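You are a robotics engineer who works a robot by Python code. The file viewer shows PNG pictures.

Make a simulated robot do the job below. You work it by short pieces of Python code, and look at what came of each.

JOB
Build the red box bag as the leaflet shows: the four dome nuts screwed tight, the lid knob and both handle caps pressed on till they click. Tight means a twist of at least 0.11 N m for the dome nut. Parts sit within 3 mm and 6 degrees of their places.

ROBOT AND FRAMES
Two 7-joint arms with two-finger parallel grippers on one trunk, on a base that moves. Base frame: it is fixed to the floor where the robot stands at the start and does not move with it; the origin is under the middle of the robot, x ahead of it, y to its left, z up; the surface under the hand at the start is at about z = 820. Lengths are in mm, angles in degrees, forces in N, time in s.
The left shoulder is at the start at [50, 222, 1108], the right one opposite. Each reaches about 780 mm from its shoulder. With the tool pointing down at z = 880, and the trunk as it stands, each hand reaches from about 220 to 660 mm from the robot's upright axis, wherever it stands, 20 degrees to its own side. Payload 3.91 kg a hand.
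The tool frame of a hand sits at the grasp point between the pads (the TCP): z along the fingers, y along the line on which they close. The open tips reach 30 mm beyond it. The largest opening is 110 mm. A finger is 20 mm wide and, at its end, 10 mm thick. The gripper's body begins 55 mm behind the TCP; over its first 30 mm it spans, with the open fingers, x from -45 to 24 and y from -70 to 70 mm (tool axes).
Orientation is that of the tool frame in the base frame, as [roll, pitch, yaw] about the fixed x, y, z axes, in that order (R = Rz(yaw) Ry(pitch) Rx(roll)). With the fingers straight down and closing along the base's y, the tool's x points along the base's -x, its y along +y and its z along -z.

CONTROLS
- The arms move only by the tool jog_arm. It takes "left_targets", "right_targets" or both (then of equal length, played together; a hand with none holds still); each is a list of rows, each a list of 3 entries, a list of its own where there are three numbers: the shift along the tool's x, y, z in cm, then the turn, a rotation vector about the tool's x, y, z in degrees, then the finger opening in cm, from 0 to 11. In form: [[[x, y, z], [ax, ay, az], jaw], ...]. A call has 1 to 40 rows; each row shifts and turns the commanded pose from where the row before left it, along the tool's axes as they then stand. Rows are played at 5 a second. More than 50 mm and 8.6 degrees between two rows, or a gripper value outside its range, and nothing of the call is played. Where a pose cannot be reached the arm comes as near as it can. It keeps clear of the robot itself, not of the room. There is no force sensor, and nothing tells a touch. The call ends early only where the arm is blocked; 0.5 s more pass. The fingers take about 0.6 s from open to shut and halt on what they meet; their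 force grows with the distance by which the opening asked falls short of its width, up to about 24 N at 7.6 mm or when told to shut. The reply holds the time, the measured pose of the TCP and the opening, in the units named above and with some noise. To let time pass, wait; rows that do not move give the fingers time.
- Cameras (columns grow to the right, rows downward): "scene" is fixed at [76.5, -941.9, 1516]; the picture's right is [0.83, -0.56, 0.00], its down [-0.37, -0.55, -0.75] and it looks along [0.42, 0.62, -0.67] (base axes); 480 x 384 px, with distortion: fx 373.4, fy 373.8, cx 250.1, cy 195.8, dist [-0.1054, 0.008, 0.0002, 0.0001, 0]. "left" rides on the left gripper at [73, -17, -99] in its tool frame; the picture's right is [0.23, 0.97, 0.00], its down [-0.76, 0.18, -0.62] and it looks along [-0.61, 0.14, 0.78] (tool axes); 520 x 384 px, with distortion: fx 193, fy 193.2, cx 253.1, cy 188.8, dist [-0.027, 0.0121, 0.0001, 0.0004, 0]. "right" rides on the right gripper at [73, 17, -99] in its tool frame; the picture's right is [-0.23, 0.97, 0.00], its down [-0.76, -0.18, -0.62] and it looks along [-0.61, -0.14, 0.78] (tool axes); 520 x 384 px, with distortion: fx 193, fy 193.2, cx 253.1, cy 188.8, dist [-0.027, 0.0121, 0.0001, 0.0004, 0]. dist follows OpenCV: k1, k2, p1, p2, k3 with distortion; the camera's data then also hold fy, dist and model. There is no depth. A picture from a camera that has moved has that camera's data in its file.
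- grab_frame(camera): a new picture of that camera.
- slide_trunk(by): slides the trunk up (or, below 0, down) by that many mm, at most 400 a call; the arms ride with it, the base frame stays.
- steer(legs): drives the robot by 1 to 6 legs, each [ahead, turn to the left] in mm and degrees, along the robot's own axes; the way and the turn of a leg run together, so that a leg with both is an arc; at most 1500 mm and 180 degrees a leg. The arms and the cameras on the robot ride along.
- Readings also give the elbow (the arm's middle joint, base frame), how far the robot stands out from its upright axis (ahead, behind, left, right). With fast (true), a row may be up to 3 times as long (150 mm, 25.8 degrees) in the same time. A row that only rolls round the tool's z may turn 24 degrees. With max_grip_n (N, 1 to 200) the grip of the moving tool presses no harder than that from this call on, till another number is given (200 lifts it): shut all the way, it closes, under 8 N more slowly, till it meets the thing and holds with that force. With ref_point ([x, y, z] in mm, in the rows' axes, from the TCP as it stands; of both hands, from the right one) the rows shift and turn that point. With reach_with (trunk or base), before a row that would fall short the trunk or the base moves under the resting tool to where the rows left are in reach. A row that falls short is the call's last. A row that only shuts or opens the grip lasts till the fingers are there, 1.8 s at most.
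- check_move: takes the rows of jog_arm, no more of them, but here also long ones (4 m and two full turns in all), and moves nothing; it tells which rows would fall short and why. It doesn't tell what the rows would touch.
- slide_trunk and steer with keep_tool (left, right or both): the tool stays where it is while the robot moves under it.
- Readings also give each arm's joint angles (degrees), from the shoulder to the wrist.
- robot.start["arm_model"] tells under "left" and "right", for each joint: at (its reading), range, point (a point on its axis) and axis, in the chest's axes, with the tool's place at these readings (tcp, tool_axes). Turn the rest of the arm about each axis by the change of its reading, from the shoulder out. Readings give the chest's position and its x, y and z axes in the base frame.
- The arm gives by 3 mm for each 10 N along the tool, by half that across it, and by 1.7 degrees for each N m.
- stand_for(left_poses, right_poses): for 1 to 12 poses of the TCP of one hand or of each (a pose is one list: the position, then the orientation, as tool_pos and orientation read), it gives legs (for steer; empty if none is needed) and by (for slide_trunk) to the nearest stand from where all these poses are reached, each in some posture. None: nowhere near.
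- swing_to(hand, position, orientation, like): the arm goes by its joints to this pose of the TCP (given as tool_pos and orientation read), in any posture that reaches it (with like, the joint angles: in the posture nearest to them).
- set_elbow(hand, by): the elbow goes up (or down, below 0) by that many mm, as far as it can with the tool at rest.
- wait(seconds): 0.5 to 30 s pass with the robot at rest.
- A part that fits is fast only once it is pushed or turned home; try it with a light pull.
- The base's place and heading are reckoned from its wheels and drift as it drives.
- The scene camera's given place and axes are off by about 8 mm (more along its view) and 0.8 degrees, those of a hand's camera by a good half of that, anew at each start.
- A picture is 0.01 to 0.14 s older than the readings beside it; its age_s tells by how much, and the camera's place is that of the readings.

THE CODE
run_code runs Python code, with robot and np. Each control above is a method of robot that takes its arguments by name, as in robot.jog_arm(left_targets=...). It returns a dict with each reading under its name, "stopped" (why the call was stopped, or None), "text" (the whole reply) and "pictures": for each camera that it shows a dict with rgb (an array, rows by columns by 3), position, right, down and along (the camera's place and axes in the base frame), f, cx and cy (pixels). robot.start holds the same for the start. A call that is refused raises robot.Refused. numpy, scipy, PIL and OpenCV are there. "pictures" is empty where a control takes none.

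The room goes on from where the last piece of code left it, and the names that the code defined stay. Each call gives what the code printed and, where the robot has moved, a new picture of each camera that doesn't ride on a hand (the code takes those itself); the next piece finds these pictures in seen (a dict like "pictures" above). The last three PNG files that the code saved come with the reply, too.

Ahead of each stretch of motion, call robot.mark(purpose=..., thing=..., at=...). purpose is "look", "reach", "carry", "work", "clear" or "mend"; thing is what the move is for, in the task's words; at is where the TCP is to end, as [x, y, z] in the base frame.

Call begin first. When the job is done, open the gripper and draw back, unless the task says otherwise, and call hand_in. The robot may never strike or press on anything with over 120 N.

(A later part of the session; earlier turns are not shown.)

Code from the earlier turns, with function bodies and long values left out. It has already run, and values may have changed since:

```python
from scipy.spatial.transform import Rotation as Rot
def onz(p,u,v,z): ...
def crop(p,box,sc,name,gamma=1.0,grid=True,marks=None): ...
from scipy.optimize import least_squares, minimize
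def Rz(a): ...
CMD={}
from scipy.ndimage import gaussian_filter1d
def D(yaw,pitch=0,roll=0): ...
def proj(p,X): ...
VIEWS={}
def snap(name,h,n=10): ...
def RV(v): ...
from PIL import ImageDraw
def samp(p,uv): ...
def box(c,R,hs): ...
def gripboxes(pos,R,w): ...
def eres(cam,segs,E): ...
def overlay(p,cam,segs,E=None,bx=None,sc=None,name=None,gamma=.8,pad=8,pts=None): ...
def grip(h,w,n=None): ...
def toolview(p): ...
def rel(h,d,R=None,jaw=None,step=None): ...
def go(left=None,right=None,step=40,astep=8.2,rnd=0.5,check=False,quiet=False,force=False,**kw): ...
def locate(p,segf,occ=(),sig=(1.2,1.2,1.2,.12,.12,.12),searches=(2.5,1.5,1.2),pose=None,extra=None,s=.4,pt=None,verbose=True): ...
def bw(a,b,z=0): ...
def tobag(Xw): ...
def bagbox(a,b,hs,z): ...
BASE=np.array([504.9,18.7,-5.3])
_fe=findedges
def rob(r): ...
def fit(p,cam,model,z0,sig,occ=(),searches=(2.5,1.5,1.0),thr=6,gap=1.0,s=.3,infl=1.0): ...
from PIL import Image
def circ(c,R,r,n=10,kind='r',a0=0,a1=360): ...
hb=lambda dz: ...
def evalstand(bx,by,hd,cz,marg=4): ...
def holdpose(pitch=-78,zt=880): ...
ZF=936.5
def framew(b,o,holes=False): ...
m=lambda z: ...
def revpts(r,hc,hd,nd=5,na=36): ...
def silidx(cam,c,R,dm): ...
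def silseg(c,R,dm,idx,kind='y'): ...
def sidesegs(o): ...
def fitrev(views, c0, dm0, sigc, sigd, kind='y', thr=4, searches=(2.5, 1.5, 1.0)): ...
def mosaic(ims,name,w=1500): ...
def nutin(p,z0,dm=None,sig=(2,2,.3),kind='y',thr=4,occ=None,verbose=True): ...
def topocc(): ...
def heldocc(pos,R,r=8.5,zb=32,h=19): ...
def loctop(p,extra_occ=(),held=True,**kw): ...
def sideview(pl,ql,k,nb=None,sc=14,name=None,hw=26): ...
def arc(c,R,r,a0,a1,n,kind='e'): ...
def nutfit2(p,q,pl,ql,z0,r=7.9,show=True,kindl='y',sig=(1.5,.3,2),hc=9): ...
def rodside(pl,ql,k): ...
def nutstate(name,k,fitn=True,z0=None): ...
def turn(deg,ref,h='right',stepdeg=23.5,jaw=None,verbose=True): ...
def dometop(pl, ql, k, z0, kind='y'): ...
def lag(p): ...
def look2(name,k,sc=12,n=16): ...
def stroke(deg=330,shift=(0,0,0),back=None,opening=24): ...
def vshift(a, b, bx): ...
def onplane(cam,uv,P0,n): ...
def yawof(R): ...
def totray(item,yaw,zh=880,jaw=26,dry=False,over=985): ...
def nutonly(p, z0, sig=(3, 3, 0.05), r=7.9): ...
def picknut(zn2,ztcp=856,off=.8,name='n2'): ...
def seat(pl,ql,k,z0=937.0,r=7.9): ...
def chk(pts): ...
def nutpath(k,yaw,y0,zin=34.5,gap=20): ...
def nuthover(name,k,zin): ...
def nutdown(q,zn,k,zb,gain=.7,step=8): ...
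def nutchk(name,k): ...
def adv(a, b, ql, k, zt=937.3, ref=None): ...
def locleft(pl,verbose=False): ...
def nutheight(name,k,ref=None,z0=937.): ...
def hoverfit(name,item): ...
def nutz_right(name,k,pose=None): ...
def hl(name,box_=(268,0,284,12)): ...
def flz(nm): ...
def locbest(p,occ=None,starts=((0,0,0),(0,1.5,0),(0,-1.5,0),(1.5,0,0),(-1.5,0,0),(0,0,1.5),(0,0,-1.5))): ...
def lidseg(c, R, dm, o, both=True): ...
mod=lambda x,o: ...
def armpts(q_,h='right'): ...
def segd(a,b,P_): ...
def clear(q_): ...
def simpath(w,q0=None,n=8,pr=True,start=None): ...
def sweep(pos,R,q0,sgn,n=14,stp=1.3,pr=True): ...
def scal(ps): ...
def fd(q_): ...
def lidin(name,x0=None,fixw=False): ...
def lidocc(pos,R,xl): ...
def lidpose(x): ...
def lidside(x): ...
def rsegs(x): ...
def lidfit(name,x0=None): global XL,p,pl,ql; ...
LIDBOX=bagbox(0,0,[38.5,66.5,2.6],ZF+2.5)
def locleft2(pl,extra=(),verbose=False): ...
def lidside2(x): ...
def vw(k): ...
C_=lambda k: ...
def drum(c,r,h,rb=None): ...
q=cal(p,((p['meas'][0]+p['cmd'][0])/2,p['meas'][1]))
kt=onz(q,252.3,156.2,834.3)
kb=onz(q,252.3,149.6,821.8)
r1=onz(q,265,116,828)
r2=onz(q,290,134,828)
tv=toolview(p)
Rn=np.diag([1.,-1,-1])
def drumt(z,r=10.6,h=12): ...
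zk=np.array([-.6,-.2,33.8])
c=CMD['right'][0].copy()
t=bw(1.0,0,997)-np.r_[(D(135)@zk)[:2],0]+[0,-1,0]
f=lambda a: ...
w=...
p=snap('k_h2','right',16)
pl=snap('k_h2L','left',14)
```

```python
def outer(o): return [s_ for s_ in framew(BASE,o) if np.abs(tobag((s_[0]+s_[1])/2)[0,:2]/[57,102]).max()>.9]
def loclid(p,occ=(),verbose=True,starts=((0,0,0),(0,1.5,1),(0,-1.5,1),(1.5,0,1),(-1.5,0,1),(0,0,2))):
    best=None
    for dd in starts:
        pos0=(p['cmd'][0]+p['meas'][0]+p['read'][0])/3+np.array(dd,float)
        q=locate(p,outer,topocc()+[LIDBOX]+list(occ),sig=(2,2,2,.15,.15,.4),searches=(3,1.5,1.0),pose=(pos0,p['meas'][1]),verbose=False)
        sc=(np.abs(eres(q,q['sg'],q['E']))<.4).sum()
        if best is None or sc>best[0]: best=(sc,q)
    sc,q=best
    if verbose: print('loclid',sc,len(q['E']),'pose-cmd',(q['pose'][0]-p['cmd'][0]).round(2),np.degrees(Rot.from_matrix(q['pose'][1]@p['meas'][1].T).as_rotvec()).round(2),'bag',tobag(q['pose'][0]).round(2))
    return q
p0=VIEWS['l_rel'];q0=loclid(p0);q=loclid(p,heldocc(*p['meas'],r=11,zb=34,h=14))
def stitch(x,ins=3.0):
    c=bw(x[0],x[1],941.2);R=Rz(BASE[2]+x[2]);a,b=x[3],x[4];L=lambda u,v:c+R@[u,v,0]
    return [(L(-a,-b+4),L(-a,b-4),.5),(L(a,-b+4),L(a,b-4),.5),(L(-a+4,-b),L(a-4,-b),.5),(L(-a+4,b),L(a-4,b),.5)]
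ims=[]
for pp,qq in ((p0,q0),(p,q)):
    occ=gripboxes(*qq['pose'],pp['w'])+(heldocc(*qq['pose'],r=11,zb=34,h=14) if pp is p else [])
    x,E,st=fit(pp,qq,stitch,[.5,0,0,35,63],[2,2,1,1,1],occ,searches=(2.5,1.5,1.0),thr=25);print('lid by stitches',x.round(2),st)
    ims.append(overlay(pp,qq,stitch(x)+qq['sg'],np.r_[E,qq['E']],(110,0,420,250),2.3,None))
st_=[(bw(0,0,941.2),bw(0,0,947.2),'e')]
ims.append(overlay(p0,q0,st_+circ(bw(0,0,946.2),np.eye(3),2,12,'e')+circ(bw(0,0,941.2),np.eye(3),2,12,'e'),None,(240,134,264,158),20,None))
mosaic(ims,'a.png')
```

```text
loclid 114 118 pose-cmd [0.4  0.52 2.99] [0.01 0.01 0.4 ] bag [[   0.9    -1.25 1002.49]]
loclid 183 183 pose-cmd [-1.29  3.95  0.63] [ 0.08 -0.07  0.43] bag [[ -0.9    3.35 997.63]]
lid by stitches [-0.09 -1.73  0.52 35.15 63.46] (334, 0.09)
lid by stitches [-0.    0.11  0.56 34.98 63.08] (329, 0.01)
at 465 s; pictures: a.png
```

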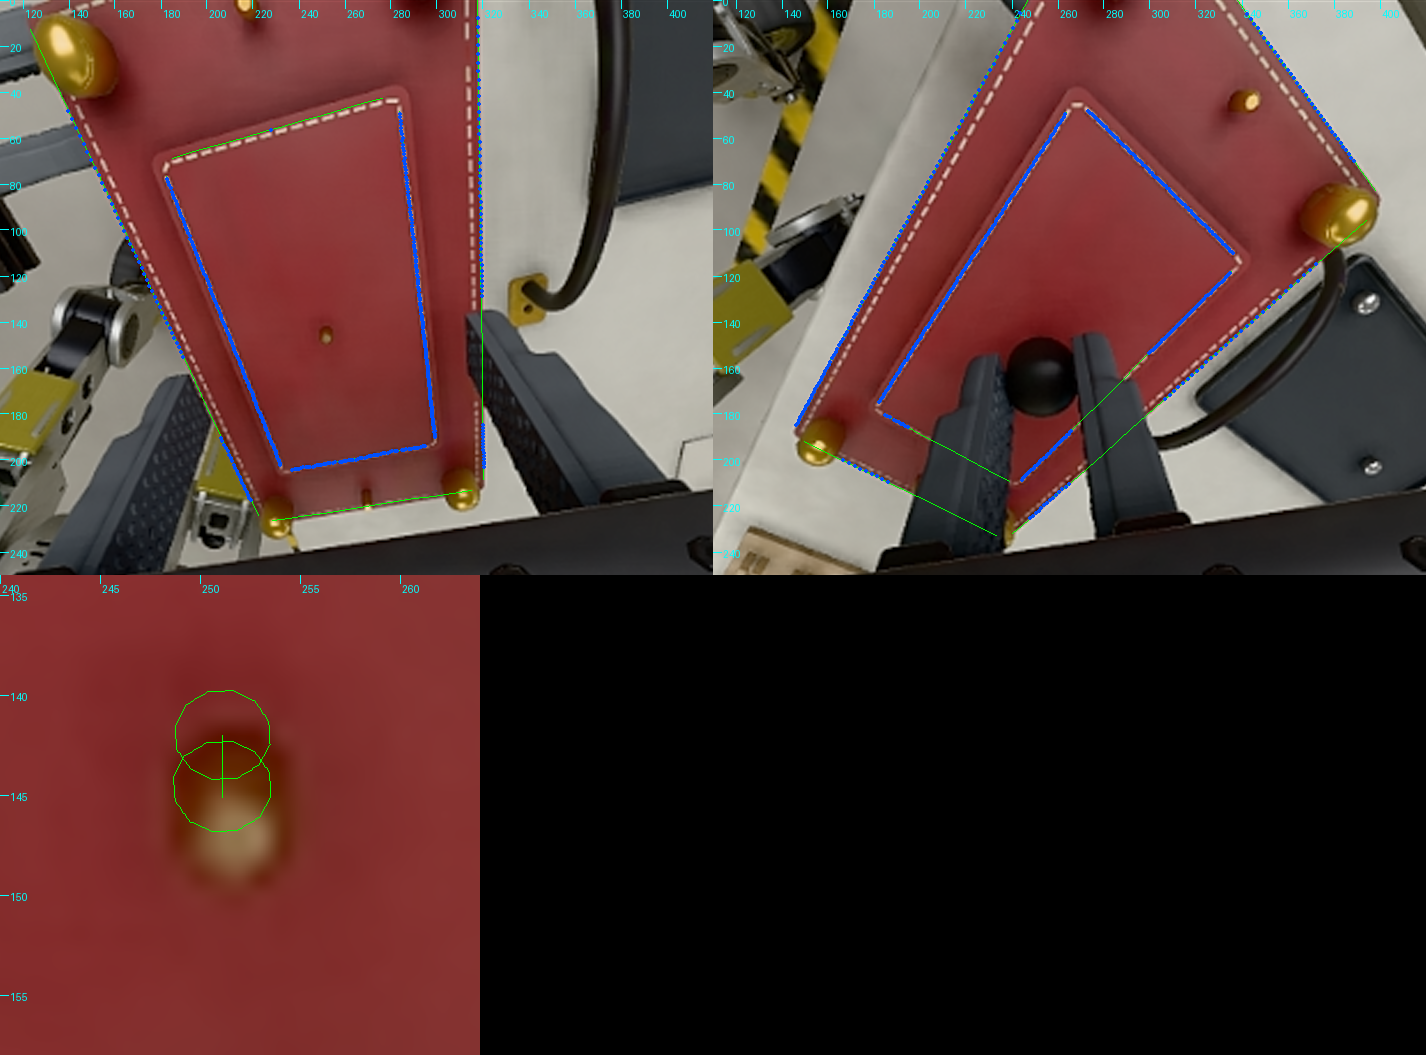

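```python
LP=np.array([0,.11,.56,35,63.05])
def lidref(o): return outer(o)+stitch(LP)
def loclid2(p,occ=(),d0=(-1,3,1)):
    pos0=p['cmd'][0]+np.array(d0,float);best=None
    for dd in ((0,0,0),(0,1.5,0),(0,-1.5,0),(1.5,0,0),(-1.5,0,0),(0,0,2),(0,0,4)):
        q=locate(p,lidref,topocc()+[bagbox(0,0,[36,64,.5],ZF+1.5)]+list(occ),sig=(2.5,2.5,3,.15,.15,.4),searches=(2.5,1.5,1.0),pose=(pos0+dd,RV([0,0,.4])@p['meas'][1]),verbose=False)
        sc=(np.abs(eres(q,q['sg'],q['E']))<.35).sum()
        if best is None or sc>best[0]: best=(sc,q)
    sc,q=best;print('loclid2',sc,len(q['E']),'pose-cmd',(q['pose'][0]-p['cmd'][0]).round(2),np.degrees(Rot.from_matrix(q['pose'][1]@p['meas'][1].T).as_rotvec()).round(2),'bag',tobag(q['pose'][0]).round(2))
    return q
q=loclid2(p,heldocc(*p['meas'],r=11,zb=34,h=14));pos,R=q['pose']
ql=locleft2(pl,gripboxes(pos,R,p['w']),verbose=True)
def knobR(z): return arc(pos+R@z[:3],R,z[3],-50,62,8,'r')
def knobL(z,pos,R,ql,h=8):
    c=pos+R@z[:3];d=ql['position']-c;d[2]=0;L=np.linalg.norm(d);d/=L;a0=np.degrees(np.arctan2(d[1],d[0]))
    return arc(c,np.eye(3),z[3],a0-65,a0+65,8,'e')+[(c+Rz(s_*86)@d*z[3]+[0,0,.6],c+Rz(s_*86)@d*z[3]+[0,0,3.0],'e') for s_ in (-1,1)]
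z0=np.r_[zk,11.];z=z0.copy();gb=[box(pos+R@[0,s_*(p['w']/2+5.5),0],R,[10.2,5.3,30.2]) for s_ in (-1,1)]
for se in (3,2,1.2):
    Er=_fe(p,q,knobR(z),gb,se,5,.7,.3);El=_fe(pl,ql,knobL(z,pos,R,ql),[],se,4,.7,.3)
    z=least_squares(lambda z:np.r_[rob(eres(q,knobR(z),Er)/.3),rob(eres(ql,knobL(z,pos,R,ql),El)/.5),(z-z0)/[1.5,.5,1,.15]],z).x
print('knob in hand',z.round(2),len(Er),len(El),'foot in bag',tobag(pos+R@z[:3]).round(2))
st_=[(bw(0,.1,941.2),bw(0,.1,947.2),'e'),(bw(0,.1,955),bw(0,.1,966),'e')]
mosaic([overlay(p,q,knobR(z),Er,(225,135,280,190),10,None,gamma=.6),overlay(pl,ql,knobL(z,pos,R,ql)+st_,El,(380,0,460,80),11,None,gamma=.6)],'a.png')
```

```text
loclid2 308 310 pose-cmd [-1.32  3.92  0.67] [ 0.1  -0.07  0.43] bag [[ -0.92   3.32 997.67]]
loc left pose-cmd [-2.08  2.58 -0.2 ] [0.09 0.3  0.26] n 350 med 0.09 bias 0.07 sd [0.15 0.05 0.08 0.03 0.06 0.05 0.04]
knob in hand [-0.29 -0.02 33.42 10.7 ] 39 55 foot in bag [[ -0.89   3.08 964.25]]
at 465 s; pictures: a.png
```

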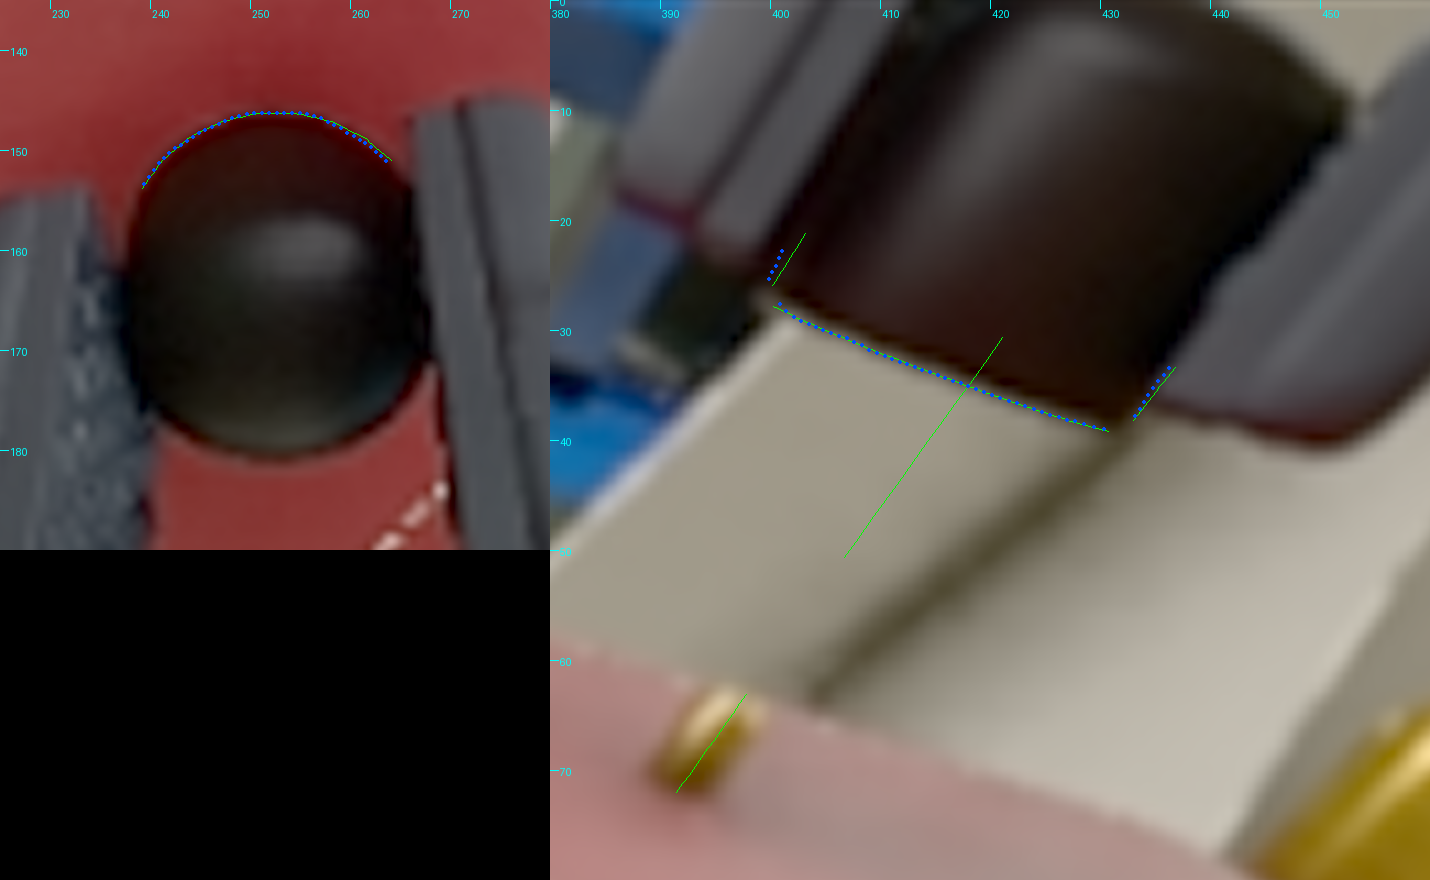

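```python
zk=np.array([-.45,-.1,33.45,10.85])
def knobchk(name,d0=(-1,3,1)):
    global p,pl,q,ql
    p=snap(name,'right',14);pl=snap(name+'L','left',14)
    q=loclid2(p,heldocc(*p['meas'],r=11,zb=34,h=14),d0);pos,R=q['pose'];ql=locleft2(pl,gripboxes(pos,R,p['w'])+heldocc(pos,R,r=11,zb=34,h=14))
    print('foot in bag',tobag(pos+R@zk[:3]).round(2),'cmd z',(p['cmd'][0][2]-zk[2]).round(2),lag(p))
    mosaic([overlay(p,q,knobR(zk)+q['sg'],q['E'],(140,30,400,240),2.6,None,gamma=.7),overlay(pl,ql,knobL(zk,pos,R,ql)+st_,None,(360,15,445,90),9.5,None,gamma=.6)],'a.png')
    return tobag(pos+R@zk[:3])[0]
e=Rz(BASE[2])@[.9*.85,-2.9*.85,949.5-964.25]
go(right=[rel('right',np.r_[e[:2],e[2]*.5]),rel('right',e)],step=8,rnd=0)
fk=knobchk('k_d')
```

```text
right at [506.28  15.25 982.3 ] rpy [-179.65   -0.08  134.75] err [ 0.24 -0.09  0.05] aerr [-0.19, 0.31, -0.25] w 20.8 q [101.8, 39.2, -116.8, 118.4, -90.6, 68.7, -4.1]
t 465.6 chest [176.3, -197.1, 1235.3] stopped: None
loclid2 325 329 pose-cmd [-0.46  3.69  0.35] [0.07 0.01 0.51] bag [[  0.71   0.7  982.6 ]]
foot in bag [[  0.82   0.25 949.15]] cmd z 948.8 (array([-0.19,  0.31, -0.25]), array([ 0.24, -0.09,  0.05]))
at 466 s; pictures: scene, a.png
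```

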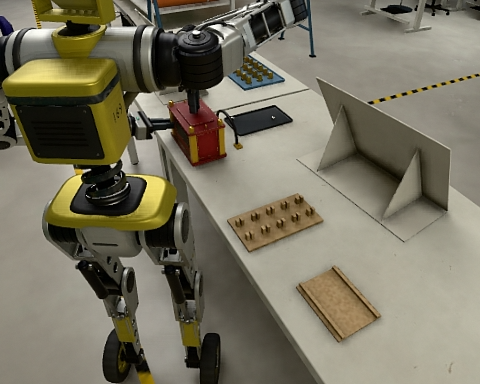

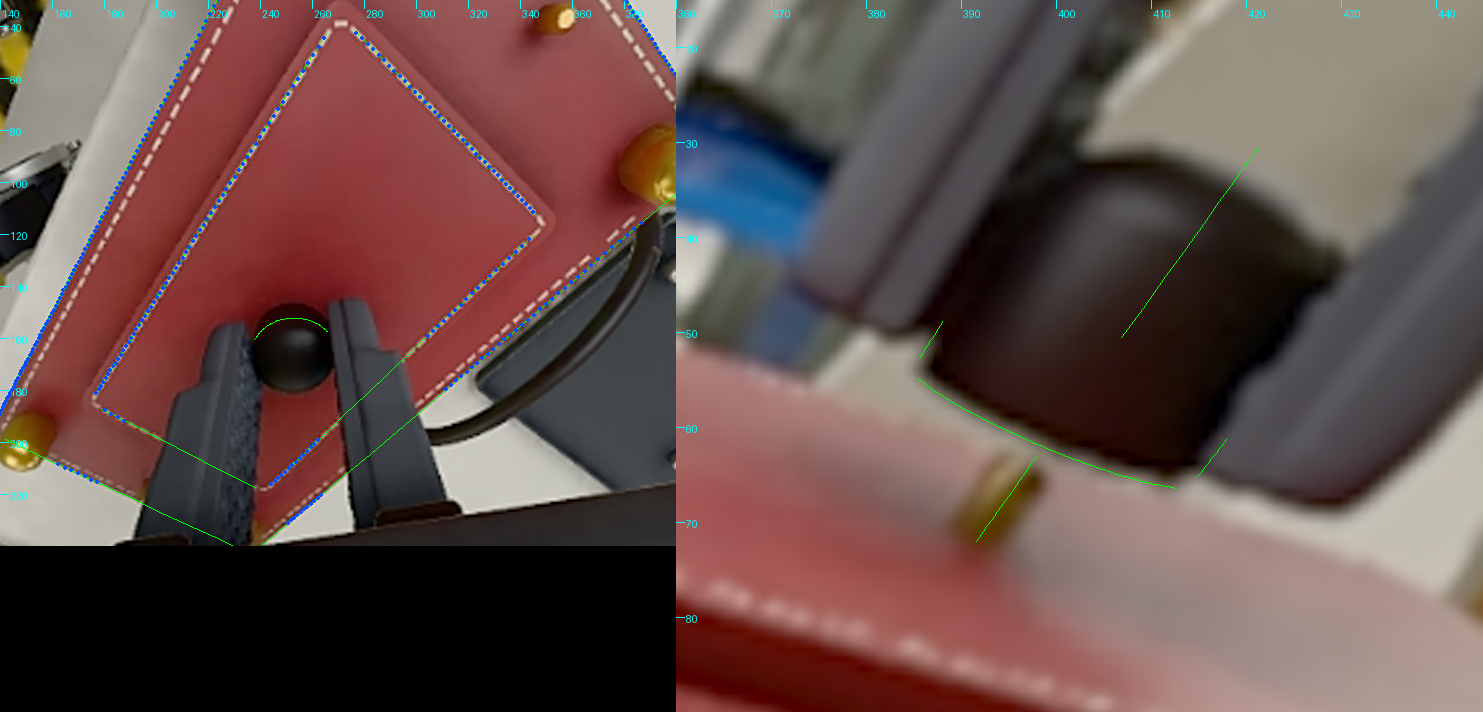

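```python
def knobR(z,pos,R): return arc(pos+R@z[:3],R,z[3],-50,62,8,'r')
def knobchk(name,d0=(-1,3,1)):
    global p,pl,q,ql
    p=snap(name,'right',14);pl=snap(name+'L','left',14)
    q=loclid2(p,heldocc(*p['meas'],r=11,zb=34,h=14),d0);pos,R=q['pose'];ql=locleft2(pl,gripboxes(pos,R,p['w'])+heldocc(pos,R,r=11,zb=34,h=14))
    print('foot in bag',tobag(pos+R@zk[:3]).round(2),'cmd z',(p['cmd'][0][2]-zk[2]).round(2),lag(p))
    mosaic([overlay(p,q,knobR(zk,pos,R)+q['sg'],q['E'],(140,30,400,240),2.6,None,gamma=.7),overlay(pl,ql,knobL(zk,pos,R,ql)+st_,None,(360,15,445,90),9.5,None,gamma=.6)],'a.png')
    return tobag(pos+R@zk[:3])[0]
robot.mark(purpose='work',thing='lid knob',at=np.r_[CMD['right'][0][:2],974].round(1).tolist())
go(right=[rel('right',[-.55,0,-2]),rel('right',[-.55,0,-8.6])],step=2.5,rnd=0)
fk=knobchk('k_e')
```

```text
right at [504.79  17.13 973.44] rpy [-179.9    -0.15  134.73] err [-0.7   1.78 -0.21] aerr [0.03, 0.18, -0.27] w 20.8 q [101.8, 38.5, -118.5, 118.2, -91.5, 67.0, -3.5]
t 466.7 chest [176.5, -197.1, 1236.0] stopped: None
loclid2 332 332 pose-cmd [-0.73  3.58  1.44] [0.01 0.03 0.5 ] bag [[ -0.09   0.52 975.09]]
foot in bag [[  0.07   0.17 941.64]] cmd z 940.2 (array([ 0.03,  0.18, -0.27]), array([-0.7 ,  1.78, -0.21]))
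at 467 s; pictures: scene, a.png
```

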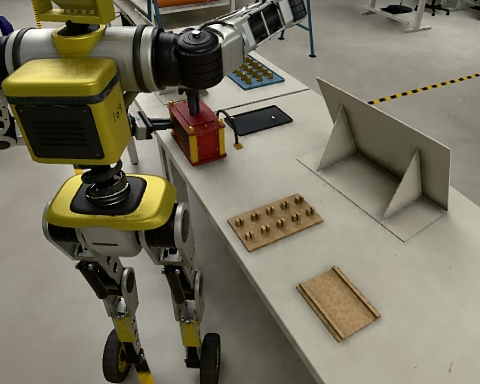

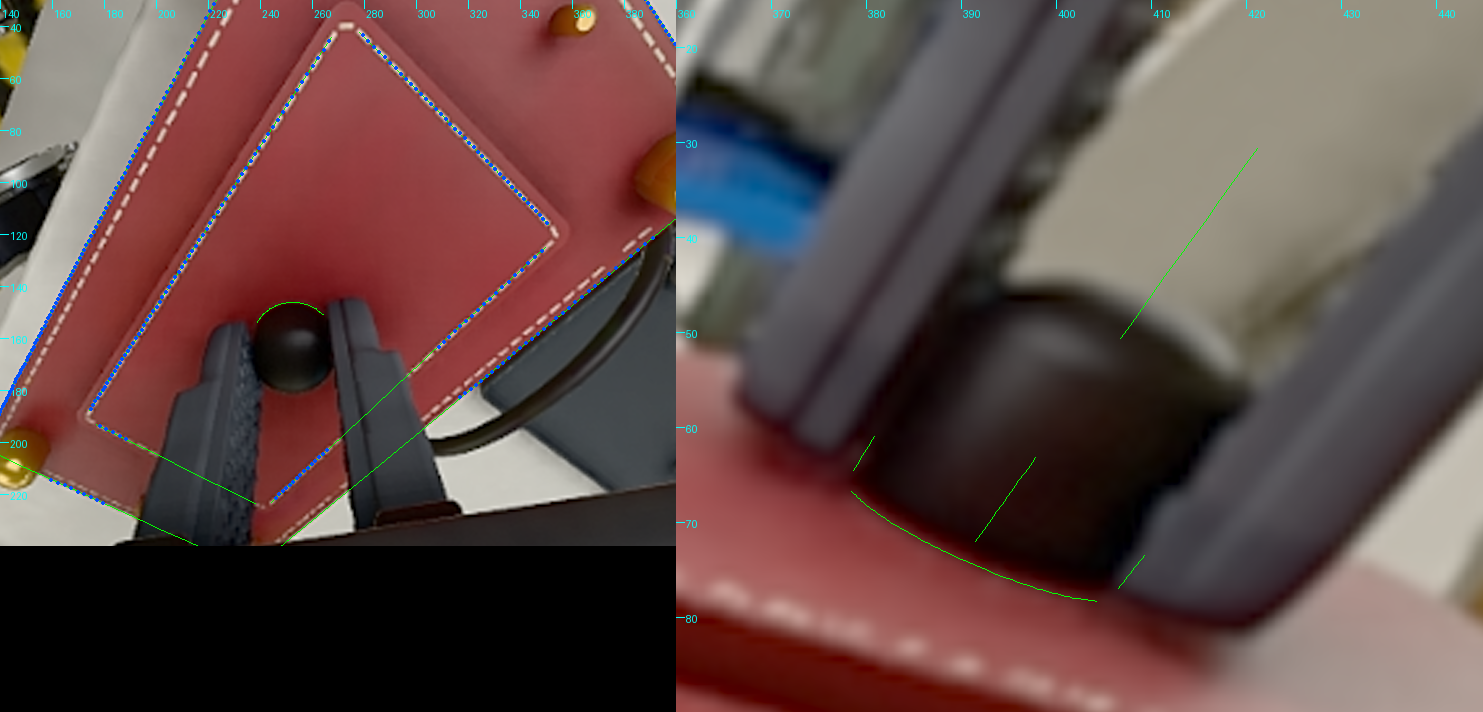

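```python
go(right=[rel('right',[0,0,-6.0])],step=1.5,rnd=0)
fk=knobchk('k_p',(-1,3,5))
```

```text
right at [504.66  17.12 972.99] rpy [179.95  -0.15 134.72] err [-0.83  1.77  5.34] aerr [0.14, 0.08, -0.28] w 20.8 q [101.6, 38.4, -118.5, 118.2, -91.8, 67.0, -3.4]
t 467.6 chest [176.3, -197.4, 1236.0] stopped: None
loclid2 330 330 pose-cmd [-0.77  3.54  7.39] [-0.01  0.05  0.5 ] bag [[ -0.13   0.47 975.04]]
foot in bag [[  0.08   0.18 941.59]] cmd z 934.2 (array([ 0.14,  0.08, -0.28]), array([-0.83,  1.77,  5.34]))
at 468 s; pictures: scene, a.png
```

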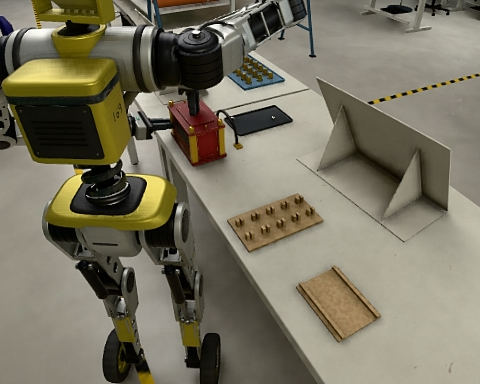

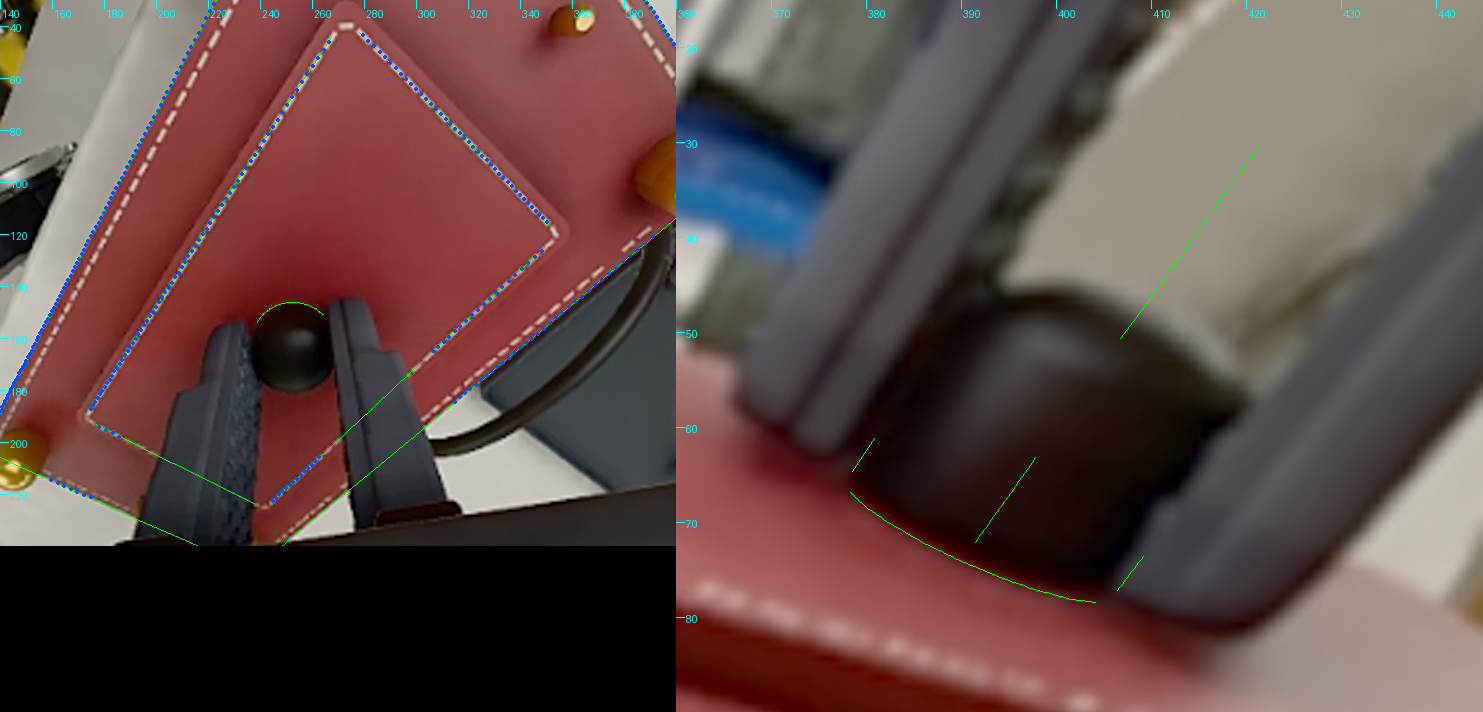

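```python
def rect(name,c,half=20,z0=935,z1=965,sc=14,ql=None,off=0,gamma=.55):
    pl=VIEWS[name];ql=ql or locleft2(pl,[bagbox(0,0,[25,25,30],975)]);d=ql['position']-c;d[2]=0;d/=np.linalg.norm(d);t=np.array([-d[1],d[0],0])
    ss,zs=np.meshgrid(np.arange(-half,half,1/sc),np.arange(z1,z0,-1/sc))
    im=samp(pl,proj(ql,np.r_[c[:2],0]+d*off+np.outer(ss.ravel(),t)+np.outer(zs.ravel(),[0,0,1]))).reshape(*ss.shape,3)
    I=Image.fromarray((np.clip(im/255,0,1)**gamma*255).astype(np.uint8));Dr=ImageDraw.Draw(I)
    for z_ in range(int(z0)+1,int(z1)):
        Dr.line([(0,(z1-z_)*sc),(10 if z_%5 else 22,(z1-z_)*sc)],fill=(0,255,255))
        if z_%5==0: Dr.text((24,(z1-z_)*sc-5),str(z_),fill=(0,255,255))
    for s_ in range(-half+1,half): Dr.line([((s_+half)*sc,0),((s_+half)*sc,6 if s_%5 else 14)],fill=(0,255,255))
    return I,im,zs[:,0]
ims=[]
for nm in ('k_h2L','k_dL','k_eL','k_pL'):
    I,im,zs=rect(nm,bw(0,.1,0),z1=985 if nm=='k_h2L' else 965,z0=955 if nm=='k_h2L' else 935,off=10.9);ims.append(I)
    pr=im[:,240:320].mean(1);g=np.gradient(gaussian_filter1d(pr[:,0],3));g[:60]=0
    if nm!='k_h2L': g[zs<939]=0
    i=g.argmax();print(nm,'foot edge z',zs[i].round(2),[ (round(z_,1),int(pr[np.abs(zs-z_).argmin(),0])) for z_ in np.arange(944,939,-.5)] if nm in('k_eL','k_pL') else '')
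mosaic(ims,'a.png',1200)
```

```text
k_h2L foot edge z 964.14 
k_dL foot edge z 949.36 
k_eL foot edge z 941.79 [(np.float64(944.0), 7), (np.float64(943.5), 6), (np.float64(943.0), 6), (np.float64(942.5), 14), (np.float64(942.0), 35), (np.float64(941.5), 62), (np.float64(941.0), 80), (np.float64(940.5), 88), (np.float64(940.0), 92), (np.float64(939.5), 97)]
k_pL foot edge z 941.57 [(np.float64(944.0), 7), (np.float64(943.5), 5), (np.float64(943.0), 6), (np.float64(942.5), 10), (np.float64(942.0), 25), (np.float64(941.5), 53), (np.float64(941.0), 76), (np.float64(940.5), 87), (np.float64(940.0), 92), (np.float64(939.5), 96)]
at 468 s; pictures: a.png
```

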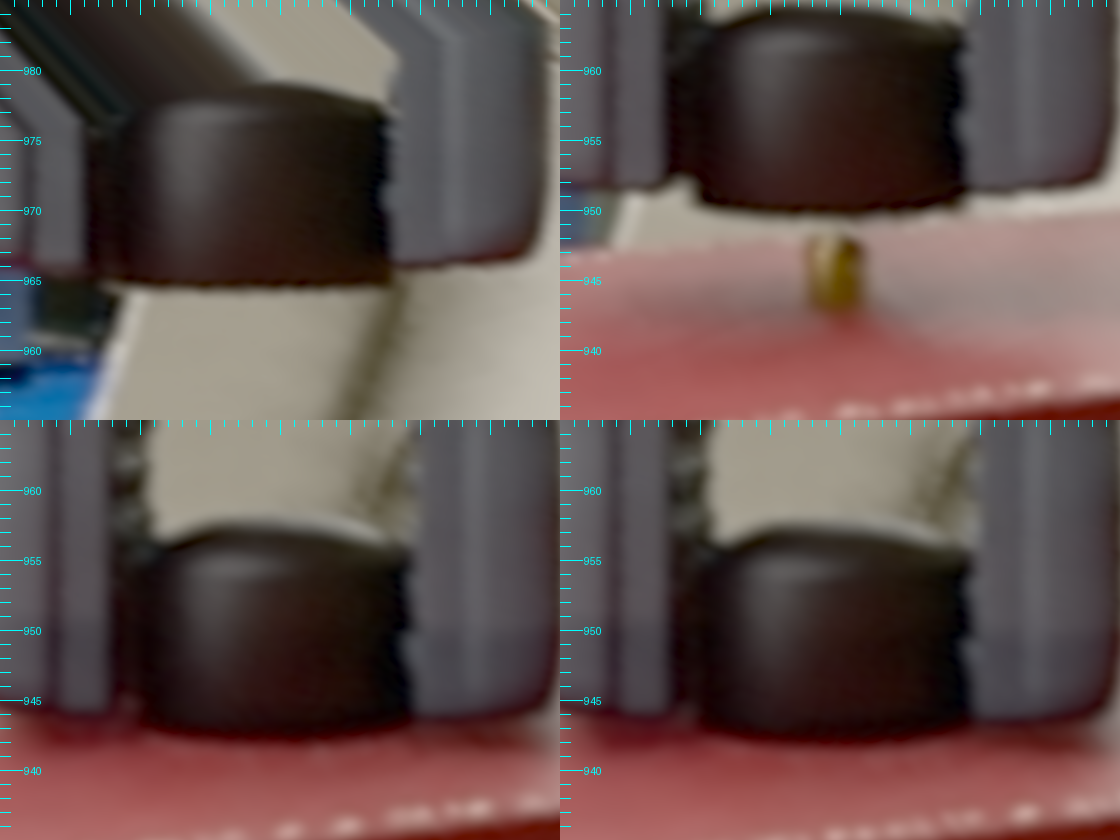

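```python
go(right=[rel('right',[0,0,7.0+3.0])],step=3.4,rnd=0)
p=snap('k_u','right',14);pl=snap('k_uL','left',14);print(lag(p))
mosaic([crop(VIEWS['k_pL'],(290,20,510,130),4.5,None,gamma=.6),crop(pl,(290,20,510,130),4.5,None,gamma=.6),rect('k_uL',bw(0,.1,0),off=10.9)[0]],'a.png',1560)
```

```text
right at [506.51  16.67 979.37] rpy [179.87  -0.07 134.94] err [1.02 1.33 1.72] aerr [0.15, -0.04, -0.06] w 20.8 q [102.2, 38.8, -118.2, 118.7, -91.4, 67.5, -3.5]
t 468.6 chest [176.7, -197.0, 1235.8] stopped: None
(array([ 0.15, -0.04, -0.06]), array([1.02, 1.33, 1.72]))
at 469 s; pictures: scene, a.png
```

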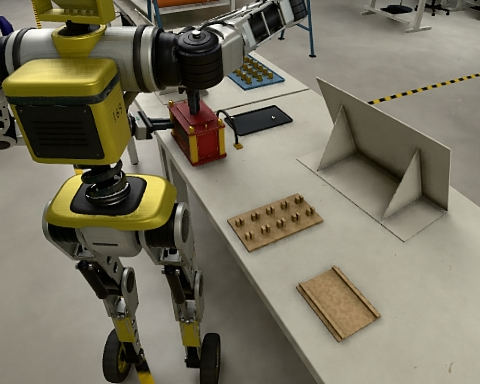

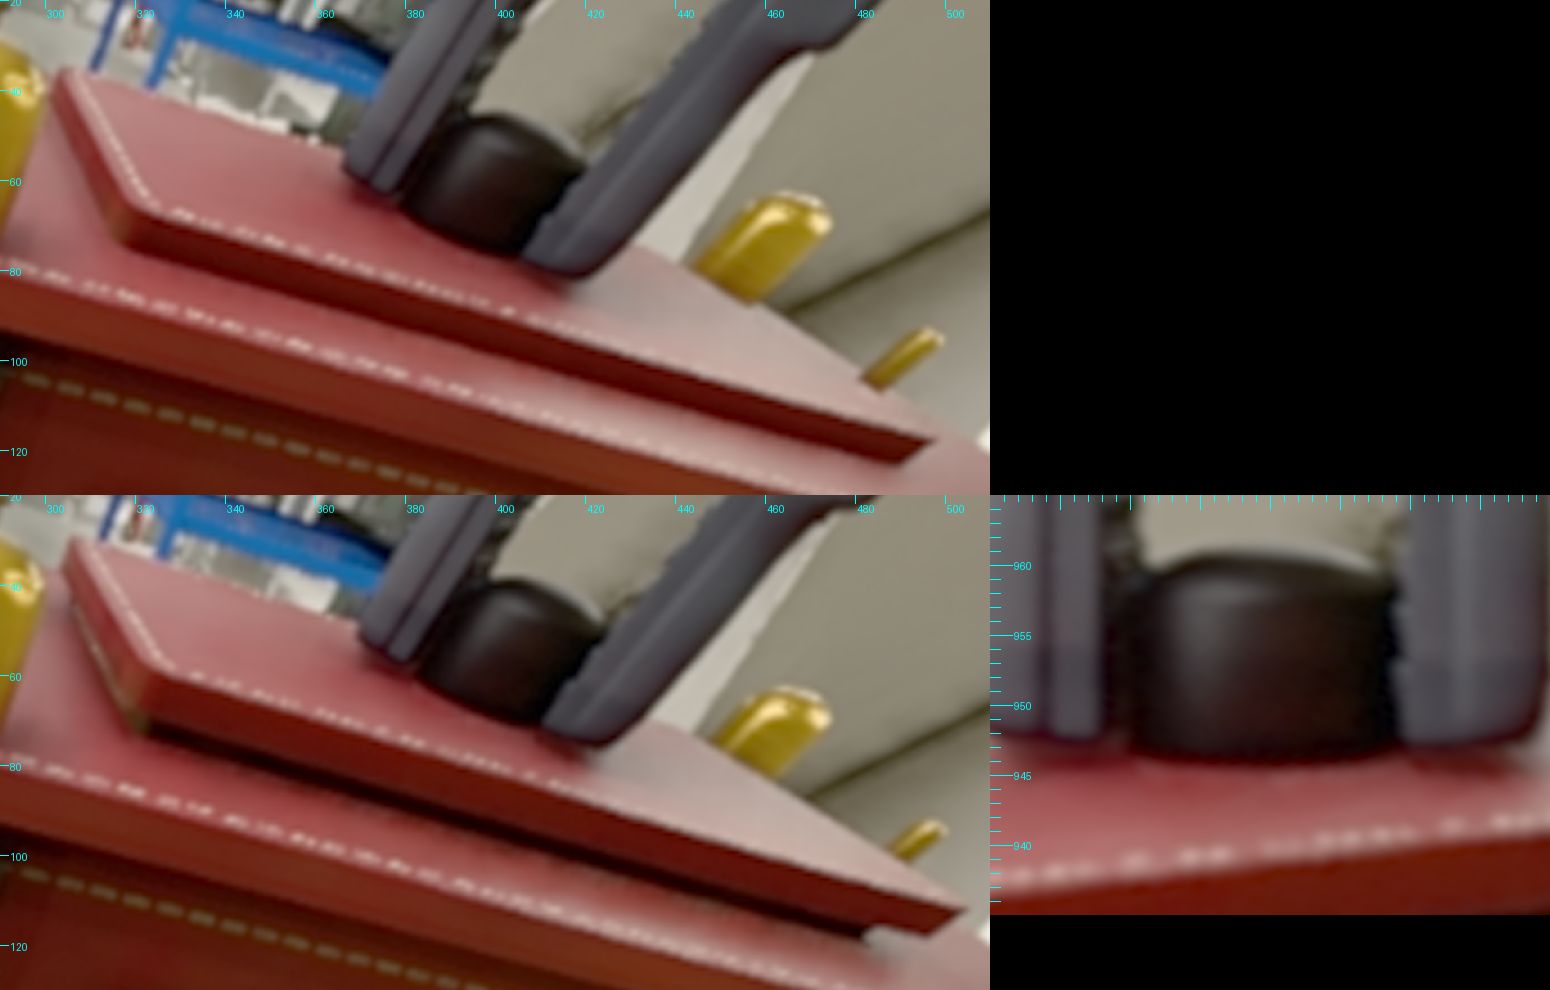

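```python
go(right=[rel('right',[0,0,-4.0],),rel('right',[0,0,-14.0])],step=2.2,rnd=0)
fk=knobchk('k_p2',(-1,3,9))
I,im,zs=rect('k_p2L',bw(0,.1,0),off=10.9);pr=im[:,240:320].mean(1);g=np.gradient(gaussian_filter1d(pr[:,0],3));g[:60]=0;g[zs<939]=0;print('foot edge',zs[g.argmax()])
mosaic([crop(pl,(290,20,510,130),4.5,None,gamma=.6),I],'b.png',1560)
```

```text
right at [505.55  15.72 970.83] rpy [179.8   -0.09 135.02] err [0.06 0.38 7.18] aerr [0.2, -0.07, 0.02] w 21.0 q [101.2, 38.5, -118.5, 118.3, -92.6, 66.9, -3.2]
t 470.2 chest [176.2, -197.4, 1235.9] stopped: None
loclid2 260 340 pose-cmd [-1.56  4.    9.49] [-0.53 -1.12  0.48] bag [[ -0.96   0.86 973.14]]
foot in bag [[  0.04   0.38 939.7 ]] cmd z 930.2 (array([ 0.2 , -0.07,  0.02]), array([0.06, 0.38, 7.18]))
foot edge 940.5000000000056
at 470 s; pictures: scene, a.png, b.png
```

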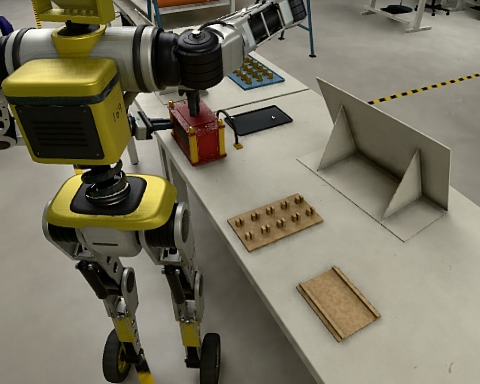

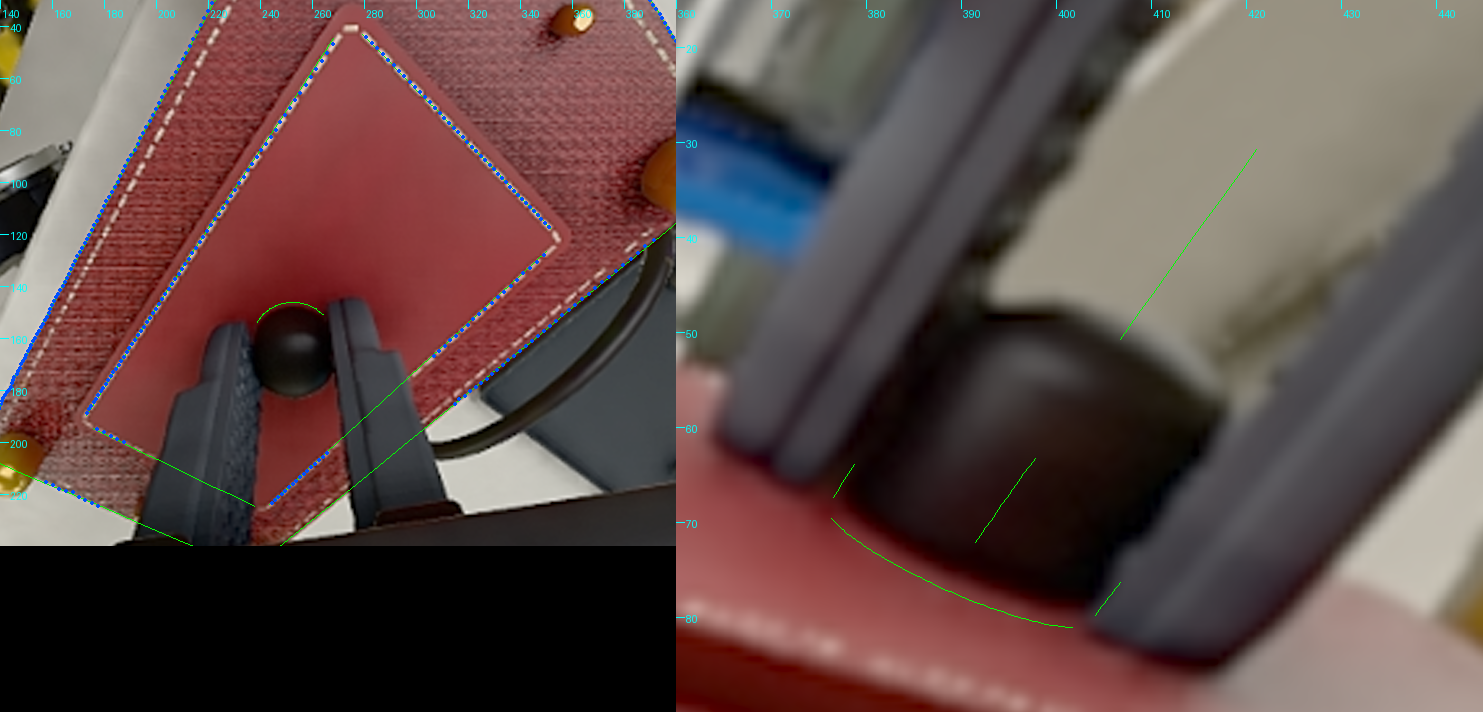

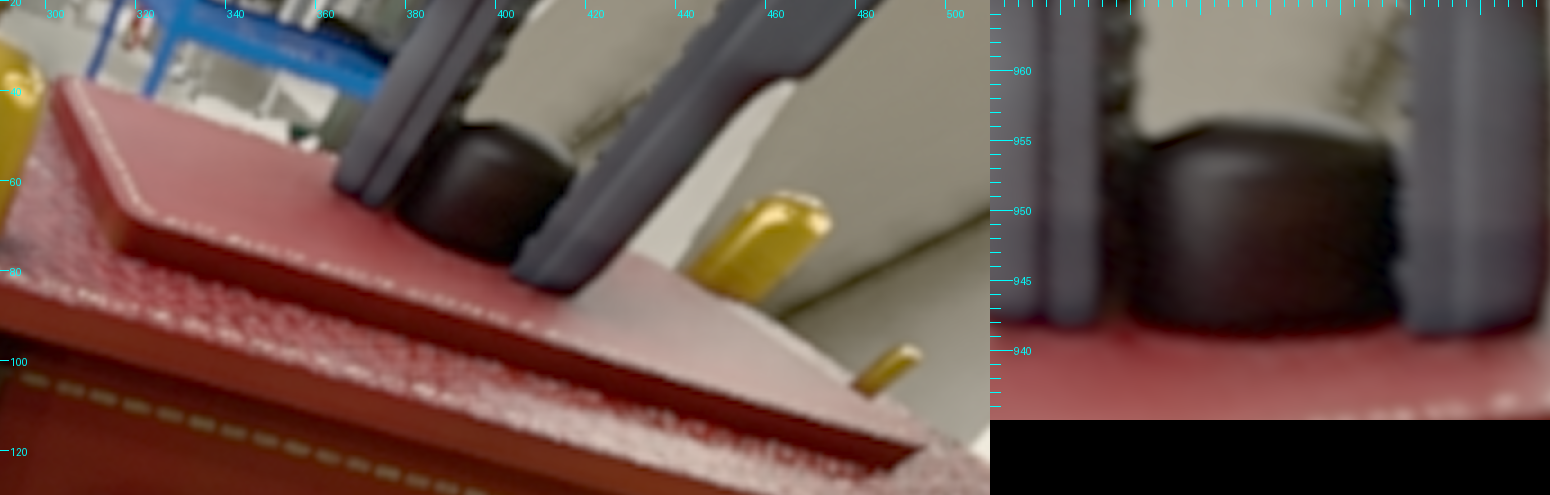

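```python
robot.mark(purpose='clear',thing='lid knob',at=[505,16,1000])
go(right=[rel('right',[0,0,8.3])],step=4.2,rnd=0)
grip('right',32)
go(right=[rel('right',[0,0,30])],step=15,rnd=0)
p=snap('k_rel','right',14);pl=snap('k_relL','left',14);ql=locleft2(pl,[bagbox(0,0,[25,25,30],975)],verbose=True)
x,E,st=fit(pl,ql,lidside2,[0,0,941.5,0,0,0],[1,1,2,1,1,1],topocc()+[bagbox(0,0,[12,12,9],950)],searches=(3,2,1.2),thr=4);print('lid',x.round(2),st)
I,im,zs=rect('k_relL',bw(0,.1,0),off=10.9);pr=im[:,240:320].mean(1);g=np.gradient(gaussian_filter1d(pr[:,0],3));g[:160]=0;g[zs<939]=0;print('foot edge',zs[g.argmax()])
mosaic([crop(pl,(290,20,510,130),4.5,None,gamma=.6),I,crop(p,(60,0,460,260),2.2,None,gamma=.8)],'a.png',1560)
```

```text
right at [506.18  16.88 971.89] rpy [179.78  -0.03 134.87] err [ 0.69  1.54 -0.06] aerr [0.18, -0.13, -0.13] w 21.1 q [101.3, 38.6, -118.3, 118.4, -92.3, 67.1, -3.3]
t 470.9 chest [176.5, -197.1, 1235.7] stopped: None
right at [506.01  16.75 972.25] rpy [179.85  -0.01 134.85] err [0.51 1.4  0.3 ] aerr [0.11, -0.1, -0.15] w 32.1 q [101.3, 38.5, -118.3, 118.4, -92.2, 67.2, -3.3]
t 471.4 chest [176.5, -197.2, 1235.8] stopped: None
right at [ 506.27   15.41 1001.46] rpy [179.72  -0.13 135.07] err [ 0.78  0.07 -0.49] aerr [0.29, -0.11, 0.07] w 32.2 q [104.6, 40.0, -115.8, 120.0, -88.4, 70.3, -4.2]
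t 472.2 chest [176.5, -197.1, 1235.8] stopped: None
loc left pose-cmd [-2.28  2.64 -0.22] [0.13 0.19 0.25] n 306 med 0.08 bias 0.21 sd [0.16 0.05 0.09 0.03 0.08 0.05 0.06]
lid [  0.75  -0.69 941.15  -0.08  -0.06  -0.43] (456, 0.1)
foot edge 941.7857142857196
at 472 s; pictures: scene, a.png
```

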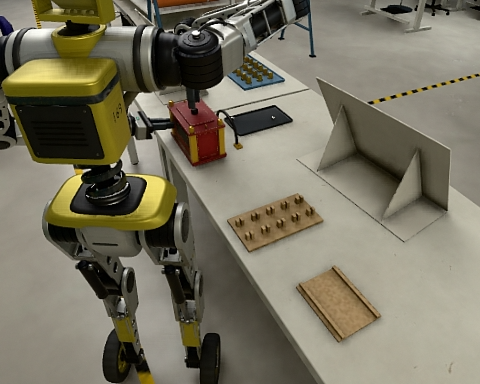

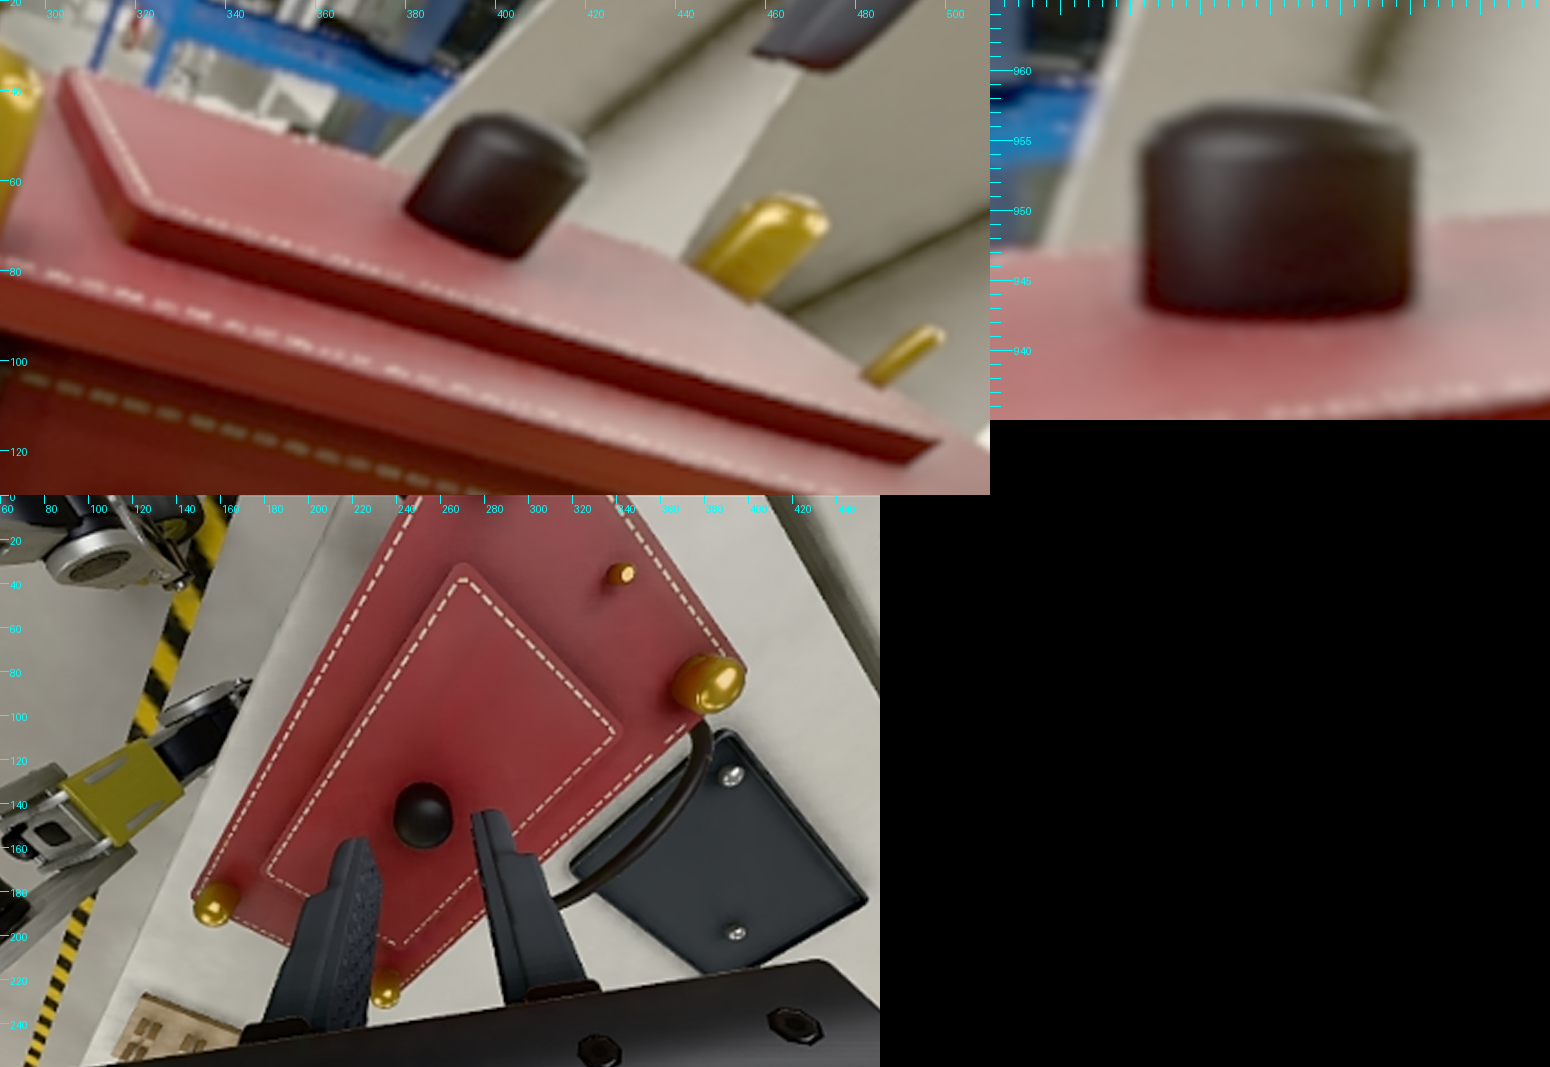

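```python
Ry_=lambda a:RV([0,a,0])
RH=D(85)@Ry_(12);apex=np.array([623.6,29.1,900.]);tg=apex-RH@[0,0,18]
print(tg,RH[:,2])
c=CMD['right'][0].copy()
w=[(np.array([560,20,1003.]),D(112)@Ry_(5),30),(np.array([612,22,985.]),D(90)@Ry_(11),30),(tg+[0,0,30],RH,30,20)]
simpath(w+[(tg,RH),(tg+[0,0,150],RH),(tg+[-119,-11,150],RH),(tg+[-119,-11,117],RH)])
robot.mark(purpose='reach',thing='handle',at=tg.round(1).tolist())
go(right=w)
p=snap('h_h','right',14);pl=snap('h_hL','left',10);print(lag(p))
mosaic([crop(p,(100,0,420,250),3.2,None,gamma=.8)],'a.png')
```

```text
[623.27  25.37 917.61] [ 0.02  0.21 -0.98]
[ 560.   20. 1003.] 0.1 [ 105.   49. -116.  115.  -88.   67.    6.] [ 676. -248. 1278.] (223, 220, 311) 220
[612.  22. 985.] 0.1 [ 103.   55. -118.  112.  -94.   61.   20.] [ 680. -279. 1264.] (208, 196, 270) 196
[623.  25. 948.] 0.1 [  98.   54. -120.  108.  -99.   56.   26.] [ 681. -271. 1249.] (195, 177, 259) 177
[623.  25. 918.] 0.0 [  94.   52. -121.  106. -102.   52.   27.] [ 681. -263. 1237.] (184, 165, 255) 165
[ 623.   25. 1068.] 0.0 [ 112.   57. -113.  112.  -85.   70.   21.] [ 676. -294. 1292.] (235, 233, 279) 172
[ 504.   14. 1068.] 0.0 [ 113.   48. -111.  129.  -89.   70.   48.] [ 670. -252. 1311.] (255, 255, 351) 236
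[ 504.   14. 1035.] 0.0 [ 109.   47. -114.  129.  -95.   66.   50.] [ 672. -244. 1297.] (242, 242, 347) 242
right at [624.98  27.5  947.66] rpy [179.83 -12.09  85.04] err [1.71 2.13 0.05] aerr [0.08, -0.18, 0.0] w 30.1 q [97.6, 53.3, -119.6, 108.4, -99.0, 55.4, 26.0]
t 474.7 chest [176.6, -196.8, 1235.0] stopped: None
(array([ 0.08, -0.18,  0.  ]), array([1.71, 2.13, 0.05]))
at 475 s; pictures: scene, a.png
```

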